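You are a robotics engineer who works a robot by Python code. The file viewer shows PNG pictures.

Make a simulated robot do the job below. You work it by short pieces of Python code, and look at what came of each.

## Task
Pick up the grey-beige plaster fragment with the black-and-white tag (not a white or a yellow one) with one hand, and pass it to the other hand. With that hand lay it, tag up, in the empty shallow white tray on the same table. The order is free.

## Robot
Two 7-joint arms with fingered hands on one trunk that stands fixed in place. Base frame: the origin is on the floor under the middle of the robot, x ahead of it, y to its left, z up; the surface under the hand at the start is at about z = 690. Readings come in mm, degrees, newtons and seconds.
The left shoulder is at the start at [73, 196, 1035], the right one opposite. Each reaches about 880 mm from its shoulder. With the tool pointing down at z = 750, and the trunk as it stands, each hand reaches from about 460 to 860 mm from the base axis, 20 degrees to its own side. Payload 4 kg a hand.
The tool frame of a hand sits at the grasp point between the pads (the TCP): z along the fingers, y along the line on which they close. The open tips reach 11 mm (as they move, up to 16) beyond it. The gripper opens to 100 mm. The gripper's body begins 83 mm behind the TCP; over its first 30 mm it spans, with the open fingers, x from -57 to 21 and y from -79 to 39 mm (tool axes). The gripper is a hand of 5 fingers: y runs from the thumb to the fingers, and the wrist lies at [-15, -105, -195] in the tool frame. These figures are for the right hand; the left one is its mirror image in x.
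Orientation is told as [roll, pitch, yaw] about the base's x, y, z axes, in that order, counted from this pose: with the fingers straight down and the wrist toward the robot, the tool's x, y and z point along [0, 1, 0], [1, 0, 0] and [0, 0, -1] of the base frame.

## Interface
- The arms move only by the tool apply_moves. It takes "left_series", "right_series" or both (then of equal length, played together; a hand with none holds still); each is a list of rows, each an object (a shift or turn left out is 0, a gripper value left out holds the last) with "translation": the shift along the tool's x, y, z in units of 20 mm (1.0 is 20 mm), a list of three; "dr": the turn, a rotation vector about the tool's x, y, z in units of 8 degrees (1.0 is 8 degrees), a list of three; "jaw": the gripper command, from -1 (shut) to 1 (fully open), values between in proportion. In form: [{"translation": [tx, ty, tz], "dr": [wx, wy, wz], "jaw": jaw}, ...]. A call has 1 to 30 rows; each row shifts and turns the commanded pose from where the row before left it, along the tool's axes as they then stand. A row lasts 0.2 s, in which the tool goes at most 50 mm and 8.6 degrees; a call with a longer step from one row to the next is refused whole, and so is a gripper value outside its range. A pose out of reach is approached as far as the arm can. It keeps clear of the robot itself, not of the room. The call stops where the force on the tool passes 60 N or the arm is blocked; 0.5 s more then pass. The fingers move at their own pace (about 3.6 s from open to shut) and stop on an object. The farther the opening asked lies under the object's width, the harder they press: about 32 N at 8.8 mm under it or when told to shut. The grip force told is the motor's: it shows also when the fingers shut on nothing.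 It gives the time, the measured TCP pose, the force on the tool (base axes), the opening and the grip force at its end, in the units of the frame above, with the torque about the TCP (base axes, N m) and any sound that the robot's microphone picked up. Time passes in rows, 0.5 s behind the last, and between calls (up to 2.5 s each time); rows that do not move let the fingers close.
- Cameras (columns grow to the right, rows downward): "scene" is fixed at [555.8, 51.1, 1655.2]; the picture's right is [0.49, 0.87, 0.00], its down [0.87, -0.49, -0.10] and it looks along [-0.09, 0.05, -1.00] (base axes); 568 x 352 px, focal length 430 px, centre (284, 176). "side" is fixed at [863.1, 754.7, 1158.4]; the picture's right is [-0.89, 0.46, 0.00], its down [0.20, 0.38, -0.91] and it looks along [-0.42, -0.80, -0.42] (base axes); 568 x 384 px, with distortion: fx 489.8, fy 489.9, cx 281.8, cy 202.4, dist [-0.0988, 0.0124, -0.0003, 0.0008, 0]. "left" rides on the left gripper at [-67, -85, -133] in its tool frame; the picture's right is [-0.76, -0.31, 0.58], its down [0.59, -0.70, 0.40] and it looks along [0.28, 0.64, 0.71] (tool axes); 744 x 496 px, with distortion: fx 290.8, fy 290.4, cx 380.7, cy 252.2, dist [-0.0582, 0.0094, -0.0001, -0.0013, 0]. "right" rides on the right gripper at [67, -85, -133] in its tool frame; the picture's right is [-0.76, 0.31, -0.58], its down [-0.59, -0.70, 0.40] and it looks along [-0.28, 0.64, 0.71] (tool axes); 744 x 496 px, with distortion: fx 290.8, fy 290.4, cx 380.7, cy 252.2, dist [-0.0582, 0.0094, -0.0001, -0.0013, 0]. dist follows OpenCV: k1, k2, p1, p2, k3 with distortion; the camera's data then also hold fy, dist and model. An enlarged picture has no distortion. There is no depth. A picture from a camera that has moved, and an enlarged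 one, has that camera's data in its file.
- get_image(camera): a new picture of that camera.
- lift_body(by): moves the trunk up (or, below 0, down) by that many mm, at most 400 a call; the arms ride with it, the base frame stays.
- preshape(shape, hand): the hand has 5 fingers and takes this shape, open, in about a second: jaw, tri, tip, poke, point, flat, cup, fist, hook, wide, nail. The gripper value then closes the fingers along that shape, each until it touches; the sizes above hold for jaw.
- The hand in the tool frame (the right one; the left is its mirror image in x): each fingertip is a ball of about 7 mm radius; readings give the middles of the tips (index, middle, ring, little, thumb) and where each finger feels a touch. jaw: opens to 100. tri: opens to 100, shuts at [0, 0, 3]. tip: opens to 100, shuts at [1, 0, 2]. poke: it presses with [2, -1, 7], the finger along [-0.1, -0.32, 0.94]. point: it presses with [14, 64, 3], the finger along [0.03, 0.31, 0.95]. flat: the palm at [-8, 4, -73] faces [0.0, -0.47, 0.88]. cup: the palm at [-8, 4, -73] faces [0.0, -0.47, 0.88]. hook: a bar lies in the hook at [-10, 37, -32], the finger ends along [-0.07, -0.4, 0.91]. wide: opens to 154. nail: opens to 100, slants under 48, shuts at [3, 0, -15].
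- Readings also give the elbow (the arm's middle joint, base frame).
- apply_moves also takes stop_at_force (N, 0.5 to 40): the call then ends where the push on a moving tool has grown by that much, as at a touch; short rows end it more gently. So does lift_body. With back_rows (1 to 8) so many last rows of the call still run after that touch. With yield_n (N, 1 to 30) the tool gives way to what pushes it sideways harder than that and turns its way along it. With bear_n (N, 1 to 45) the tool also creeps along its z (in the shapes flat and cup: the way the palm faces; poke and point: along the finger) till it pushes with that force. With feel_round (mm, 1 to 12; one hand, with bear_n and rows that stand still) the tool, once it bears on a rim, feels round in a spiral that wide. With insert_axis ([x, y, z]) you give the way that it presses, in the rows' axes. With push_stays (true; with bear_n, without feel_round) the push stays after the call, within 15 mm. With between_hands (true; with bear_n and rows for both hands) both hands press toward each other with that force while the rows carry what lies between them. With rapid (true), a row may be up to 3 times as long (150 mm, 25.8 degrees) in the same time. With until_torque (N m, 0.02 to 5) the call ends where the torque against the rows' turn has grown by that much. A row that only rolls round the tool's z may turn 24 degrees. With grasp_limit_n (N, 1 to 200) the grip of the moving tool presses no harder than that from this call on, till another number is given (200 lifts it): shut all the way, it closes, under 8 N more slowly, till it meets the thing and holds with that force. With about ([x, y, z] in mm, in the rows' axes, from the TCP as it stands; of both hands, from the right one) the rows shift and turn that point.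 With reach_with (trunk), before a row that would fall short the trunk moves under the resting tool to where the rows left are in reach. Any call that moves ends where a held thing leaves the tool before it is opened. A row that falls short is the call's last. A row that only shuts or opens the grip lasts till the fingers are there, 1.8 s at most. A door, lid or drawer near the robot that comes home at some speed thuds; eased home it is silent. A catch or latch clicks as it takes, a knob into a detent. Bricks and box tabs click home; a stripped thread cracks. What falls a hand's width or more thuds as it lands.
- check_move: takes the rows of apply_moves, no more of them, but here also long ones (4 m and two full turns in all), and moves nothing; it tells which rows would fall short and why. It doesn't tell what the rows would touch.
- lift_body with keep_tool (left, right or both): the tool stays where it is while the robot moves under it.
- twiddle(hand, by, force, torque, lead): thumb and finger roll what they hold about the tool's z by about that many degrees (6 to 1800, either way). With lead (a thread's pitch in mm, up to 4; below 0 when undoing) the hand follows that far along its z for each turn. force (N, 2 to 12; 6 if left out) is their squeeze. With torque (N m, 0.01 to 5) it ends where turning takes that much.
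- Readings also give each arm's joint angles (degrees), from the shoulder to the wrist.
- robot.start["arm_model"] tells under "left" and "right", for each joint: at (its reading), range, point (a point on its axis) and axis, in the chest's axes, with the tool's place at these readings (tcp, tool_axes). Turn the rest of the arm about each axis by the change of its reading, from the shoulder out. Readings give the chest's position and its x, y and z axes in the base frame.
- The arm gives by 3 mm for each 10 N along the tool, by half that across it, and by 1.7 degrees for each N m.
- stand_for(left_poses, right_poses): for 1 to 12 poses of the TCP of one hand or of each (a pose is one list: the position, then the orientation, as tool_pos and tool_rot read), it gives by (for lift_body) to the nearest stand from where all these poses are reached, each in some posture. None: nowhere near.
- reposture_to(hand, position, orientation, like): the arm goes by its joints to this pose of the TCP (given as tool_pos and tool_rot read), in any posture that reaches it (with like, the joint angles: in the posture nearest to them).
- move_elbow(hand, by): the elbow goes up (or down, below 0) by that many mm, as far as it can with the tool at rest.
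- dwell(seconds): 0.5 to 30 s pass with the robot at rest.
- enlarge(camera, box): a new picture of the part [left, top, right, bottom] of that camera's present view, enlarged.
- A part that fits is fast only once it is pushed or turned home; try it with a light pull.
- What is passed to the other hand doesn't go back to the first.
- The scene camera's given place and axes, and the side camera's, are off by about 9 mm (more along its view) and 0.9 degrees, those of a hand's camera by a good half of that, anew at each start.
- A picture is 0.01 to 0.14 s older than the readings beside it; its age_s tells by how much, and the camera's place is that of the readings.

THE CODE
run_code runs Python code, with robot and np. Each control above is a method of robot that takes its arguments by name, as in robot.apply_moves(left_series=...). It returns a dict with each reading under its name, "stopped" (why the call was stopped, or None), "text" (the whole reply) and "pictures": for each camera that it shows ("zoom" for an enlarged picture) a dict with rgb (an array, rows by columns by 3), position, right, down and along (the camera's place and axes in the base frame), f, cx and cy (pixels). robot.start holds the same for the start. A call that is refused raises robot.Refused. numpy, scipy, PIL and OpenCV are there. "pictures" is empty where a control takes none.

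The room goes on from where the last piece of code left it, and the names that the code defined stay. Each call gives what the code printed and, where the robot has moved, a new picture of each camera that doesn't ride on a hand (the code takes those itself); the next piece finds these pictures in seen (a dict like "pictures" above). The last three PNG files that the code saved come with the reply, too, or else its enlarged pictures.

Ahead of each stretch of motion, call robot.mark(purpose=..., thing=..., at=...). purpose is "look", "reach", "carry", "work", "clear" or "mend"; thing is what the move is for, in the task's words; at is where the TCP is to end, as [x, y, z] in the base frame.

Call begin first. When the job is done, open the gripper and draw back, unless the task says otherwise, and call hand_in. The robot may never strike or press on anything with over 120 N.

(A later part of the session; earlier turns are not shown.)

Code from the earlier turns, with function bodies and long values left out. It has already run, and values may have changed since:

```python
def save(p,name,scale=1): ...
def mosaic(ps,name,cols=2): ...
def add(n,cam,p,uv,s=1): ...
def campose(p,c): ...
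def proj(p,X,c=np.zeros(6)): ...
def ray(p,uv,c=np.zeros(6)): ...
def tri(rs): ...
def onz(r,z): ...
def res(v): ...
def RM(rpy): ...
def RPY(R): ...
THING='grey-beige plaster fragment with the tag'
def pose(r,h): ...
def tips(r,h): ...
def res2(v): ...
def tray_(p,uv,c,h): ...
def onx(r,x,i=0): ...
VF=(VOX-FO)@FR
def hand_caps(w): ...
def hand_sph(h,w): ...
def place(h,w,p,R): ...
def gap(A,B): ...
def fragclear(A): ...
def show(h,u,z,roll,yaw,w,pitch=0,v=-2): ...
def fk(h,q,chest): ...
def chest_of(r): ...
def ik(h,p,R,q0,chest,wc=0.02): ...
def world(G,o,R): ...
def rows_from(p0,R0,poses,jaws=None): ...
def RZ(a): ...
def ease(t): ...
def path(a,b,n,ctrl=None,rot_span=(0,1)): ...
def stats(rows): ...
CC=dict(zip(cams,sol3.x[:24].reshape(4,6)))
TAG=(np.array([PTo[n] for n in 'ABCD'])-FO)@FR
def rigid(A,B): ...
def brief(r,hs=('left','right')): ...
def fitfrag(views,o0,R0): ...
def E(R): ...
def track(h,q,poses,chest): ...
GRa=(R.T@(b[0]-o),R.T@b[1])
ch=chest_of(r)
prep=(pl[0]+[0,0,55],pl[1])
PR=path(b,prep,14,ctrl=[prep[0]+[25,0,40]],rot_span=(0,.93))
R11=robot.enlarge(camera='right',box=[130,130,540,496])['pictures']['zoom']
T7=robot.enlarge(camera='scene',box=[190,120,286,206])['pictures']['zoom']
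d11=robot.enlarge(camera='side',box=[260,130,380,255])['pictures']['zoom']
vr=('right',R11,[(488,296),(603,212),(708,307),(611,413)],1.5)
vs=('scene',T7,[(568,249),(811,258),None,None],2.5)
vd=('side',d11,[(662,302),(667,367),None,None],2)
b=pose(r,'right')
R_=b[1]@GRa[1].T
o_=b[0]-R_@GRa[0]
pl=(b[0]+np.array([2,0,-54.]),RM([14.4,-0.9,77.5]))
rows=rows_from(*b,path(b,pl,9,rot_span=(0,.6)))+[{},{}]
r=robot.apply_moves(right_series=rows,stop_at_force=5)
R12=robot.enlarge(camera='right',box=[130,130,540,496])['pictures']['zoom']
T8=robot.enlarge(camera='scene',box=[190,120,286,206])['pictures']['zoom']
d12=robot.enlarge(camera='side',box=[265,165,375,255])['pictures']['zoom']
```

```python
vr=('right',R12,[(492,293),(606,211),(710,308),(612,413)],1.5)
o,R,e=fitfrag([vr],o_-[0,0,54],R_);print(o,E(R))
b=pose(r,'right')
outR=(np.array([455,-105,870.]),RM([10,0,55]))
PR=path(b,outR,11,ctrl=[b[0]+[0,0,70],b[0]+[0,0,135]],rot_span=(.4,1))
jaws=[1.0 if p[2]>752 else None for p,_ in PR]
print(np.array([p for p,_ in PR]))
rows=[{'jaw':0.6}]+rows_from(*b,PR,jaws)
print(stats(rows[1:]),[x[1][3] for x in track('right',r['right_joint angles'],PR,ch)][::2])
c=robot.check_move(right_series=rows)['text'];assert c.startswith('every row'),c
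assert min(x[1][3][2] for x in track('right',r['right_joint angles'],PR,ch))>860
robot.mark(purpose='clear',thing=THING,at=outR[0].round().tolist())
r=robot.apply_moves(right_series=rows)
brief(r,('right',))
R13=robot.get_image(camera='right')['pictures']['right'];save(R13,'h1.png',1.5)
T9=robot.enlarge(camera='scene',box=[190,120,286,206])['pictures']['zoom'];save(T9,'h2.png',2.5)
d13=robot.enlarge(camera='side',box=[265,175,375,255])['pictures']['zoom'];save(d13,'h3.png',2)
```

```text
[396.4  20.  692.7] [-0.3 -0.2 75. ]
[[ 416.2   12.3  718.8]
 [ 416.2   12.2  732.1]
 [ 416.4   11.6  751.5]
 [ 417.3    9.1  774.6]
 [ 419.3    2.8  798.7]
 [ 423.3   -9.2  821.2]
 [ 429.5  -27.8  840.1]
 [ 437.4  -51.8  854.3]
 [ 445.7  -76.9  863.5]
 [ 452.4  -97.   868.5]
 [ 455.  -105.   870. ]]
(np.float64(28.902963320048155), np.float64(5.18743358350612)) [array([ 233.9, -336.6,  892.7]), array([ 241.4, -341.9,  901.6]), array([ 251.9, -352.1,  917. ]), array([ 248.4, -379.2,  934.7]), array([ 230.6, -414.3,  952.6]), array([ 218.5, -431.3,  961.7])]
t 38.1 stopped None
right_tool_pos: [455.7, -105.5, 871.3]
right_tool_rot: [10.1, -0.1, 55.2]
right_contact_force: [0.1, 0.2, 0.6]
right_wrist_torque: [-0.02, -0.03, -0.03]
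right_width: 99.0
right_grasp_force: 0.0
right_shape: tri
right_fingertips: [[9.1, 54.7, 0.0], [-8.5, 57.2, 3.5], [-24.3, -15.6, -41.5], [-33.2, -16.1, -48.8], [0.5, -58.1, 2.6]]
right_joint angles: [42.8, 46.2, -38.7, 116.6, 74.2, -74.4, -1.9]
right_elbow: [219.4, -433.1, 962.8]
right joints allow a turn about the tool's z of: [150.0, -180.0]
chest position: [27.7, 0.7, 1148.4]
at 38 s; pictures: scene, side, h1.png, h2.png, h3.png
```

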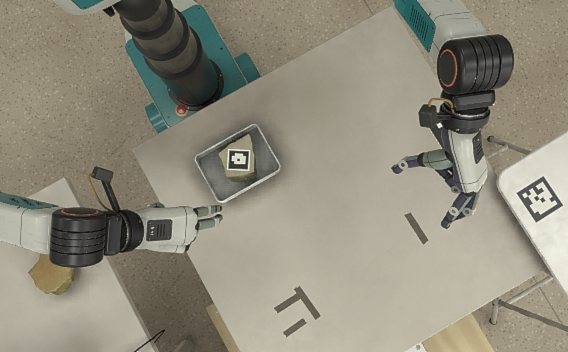

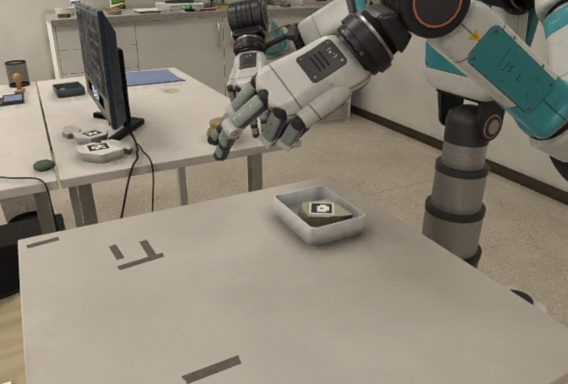

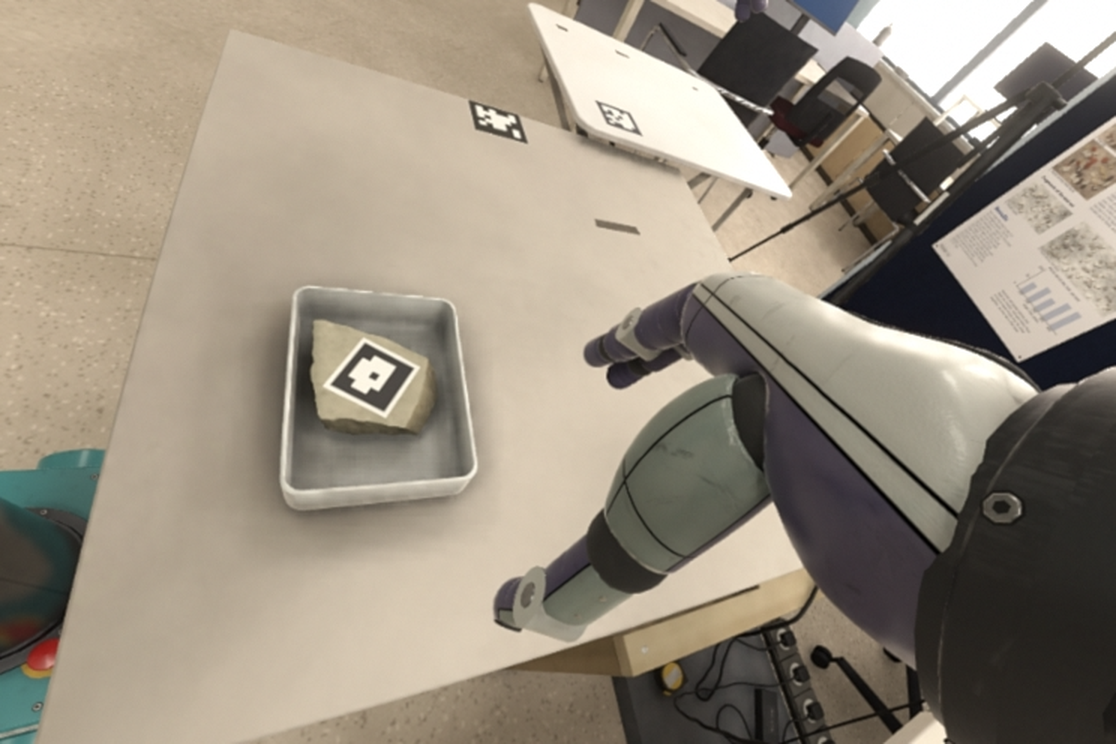

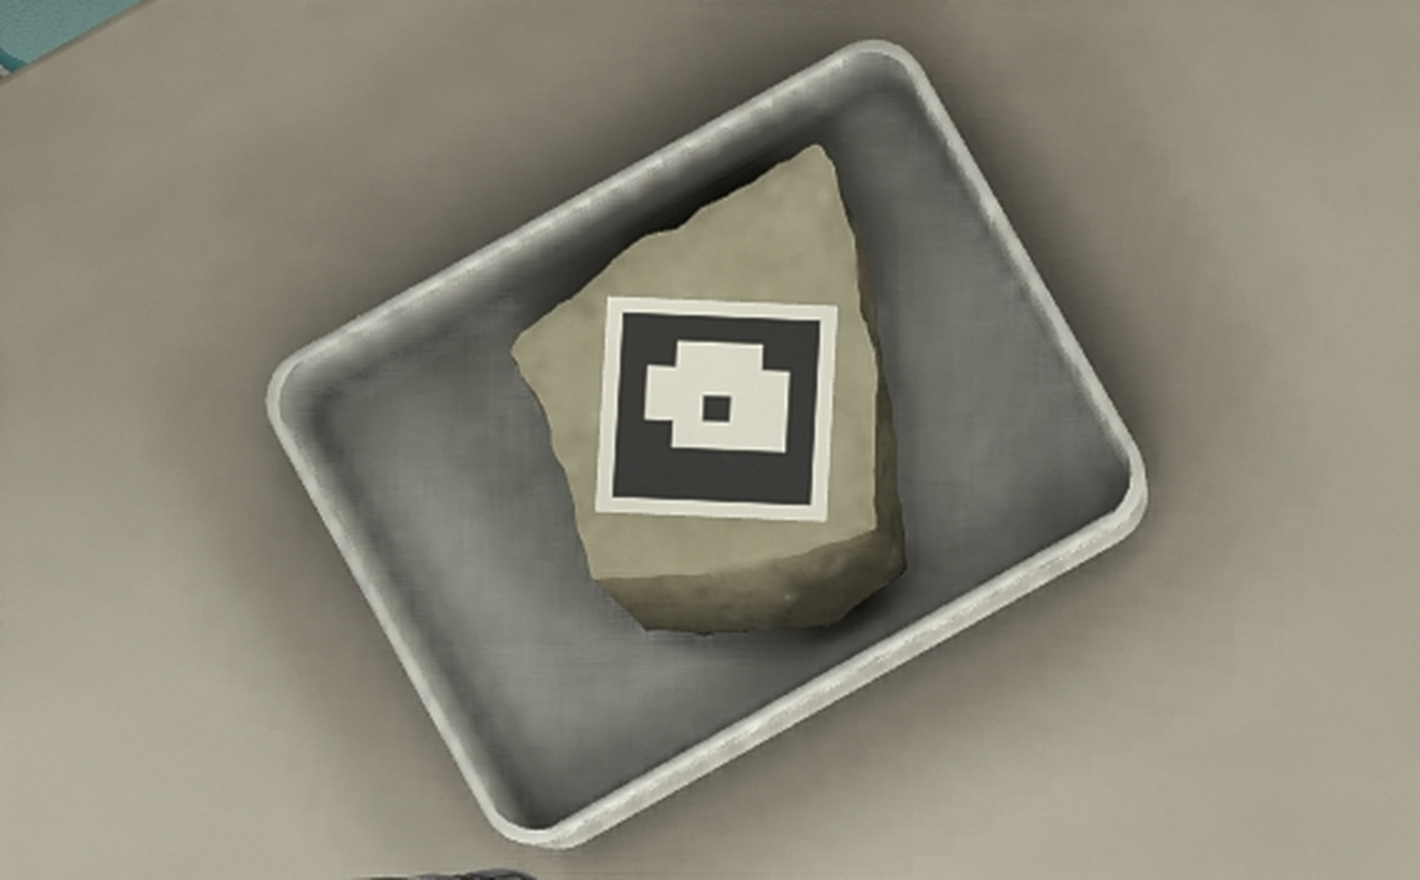

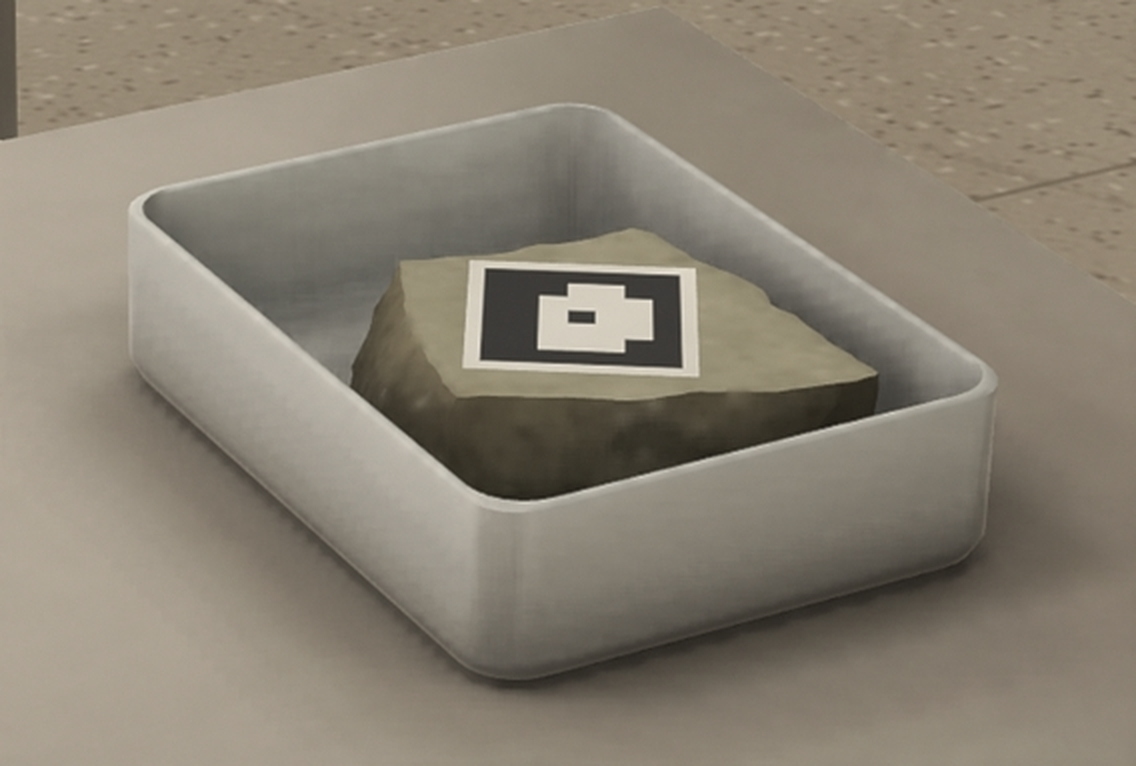

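Request:
hand_in()

```text
Handed in.
```

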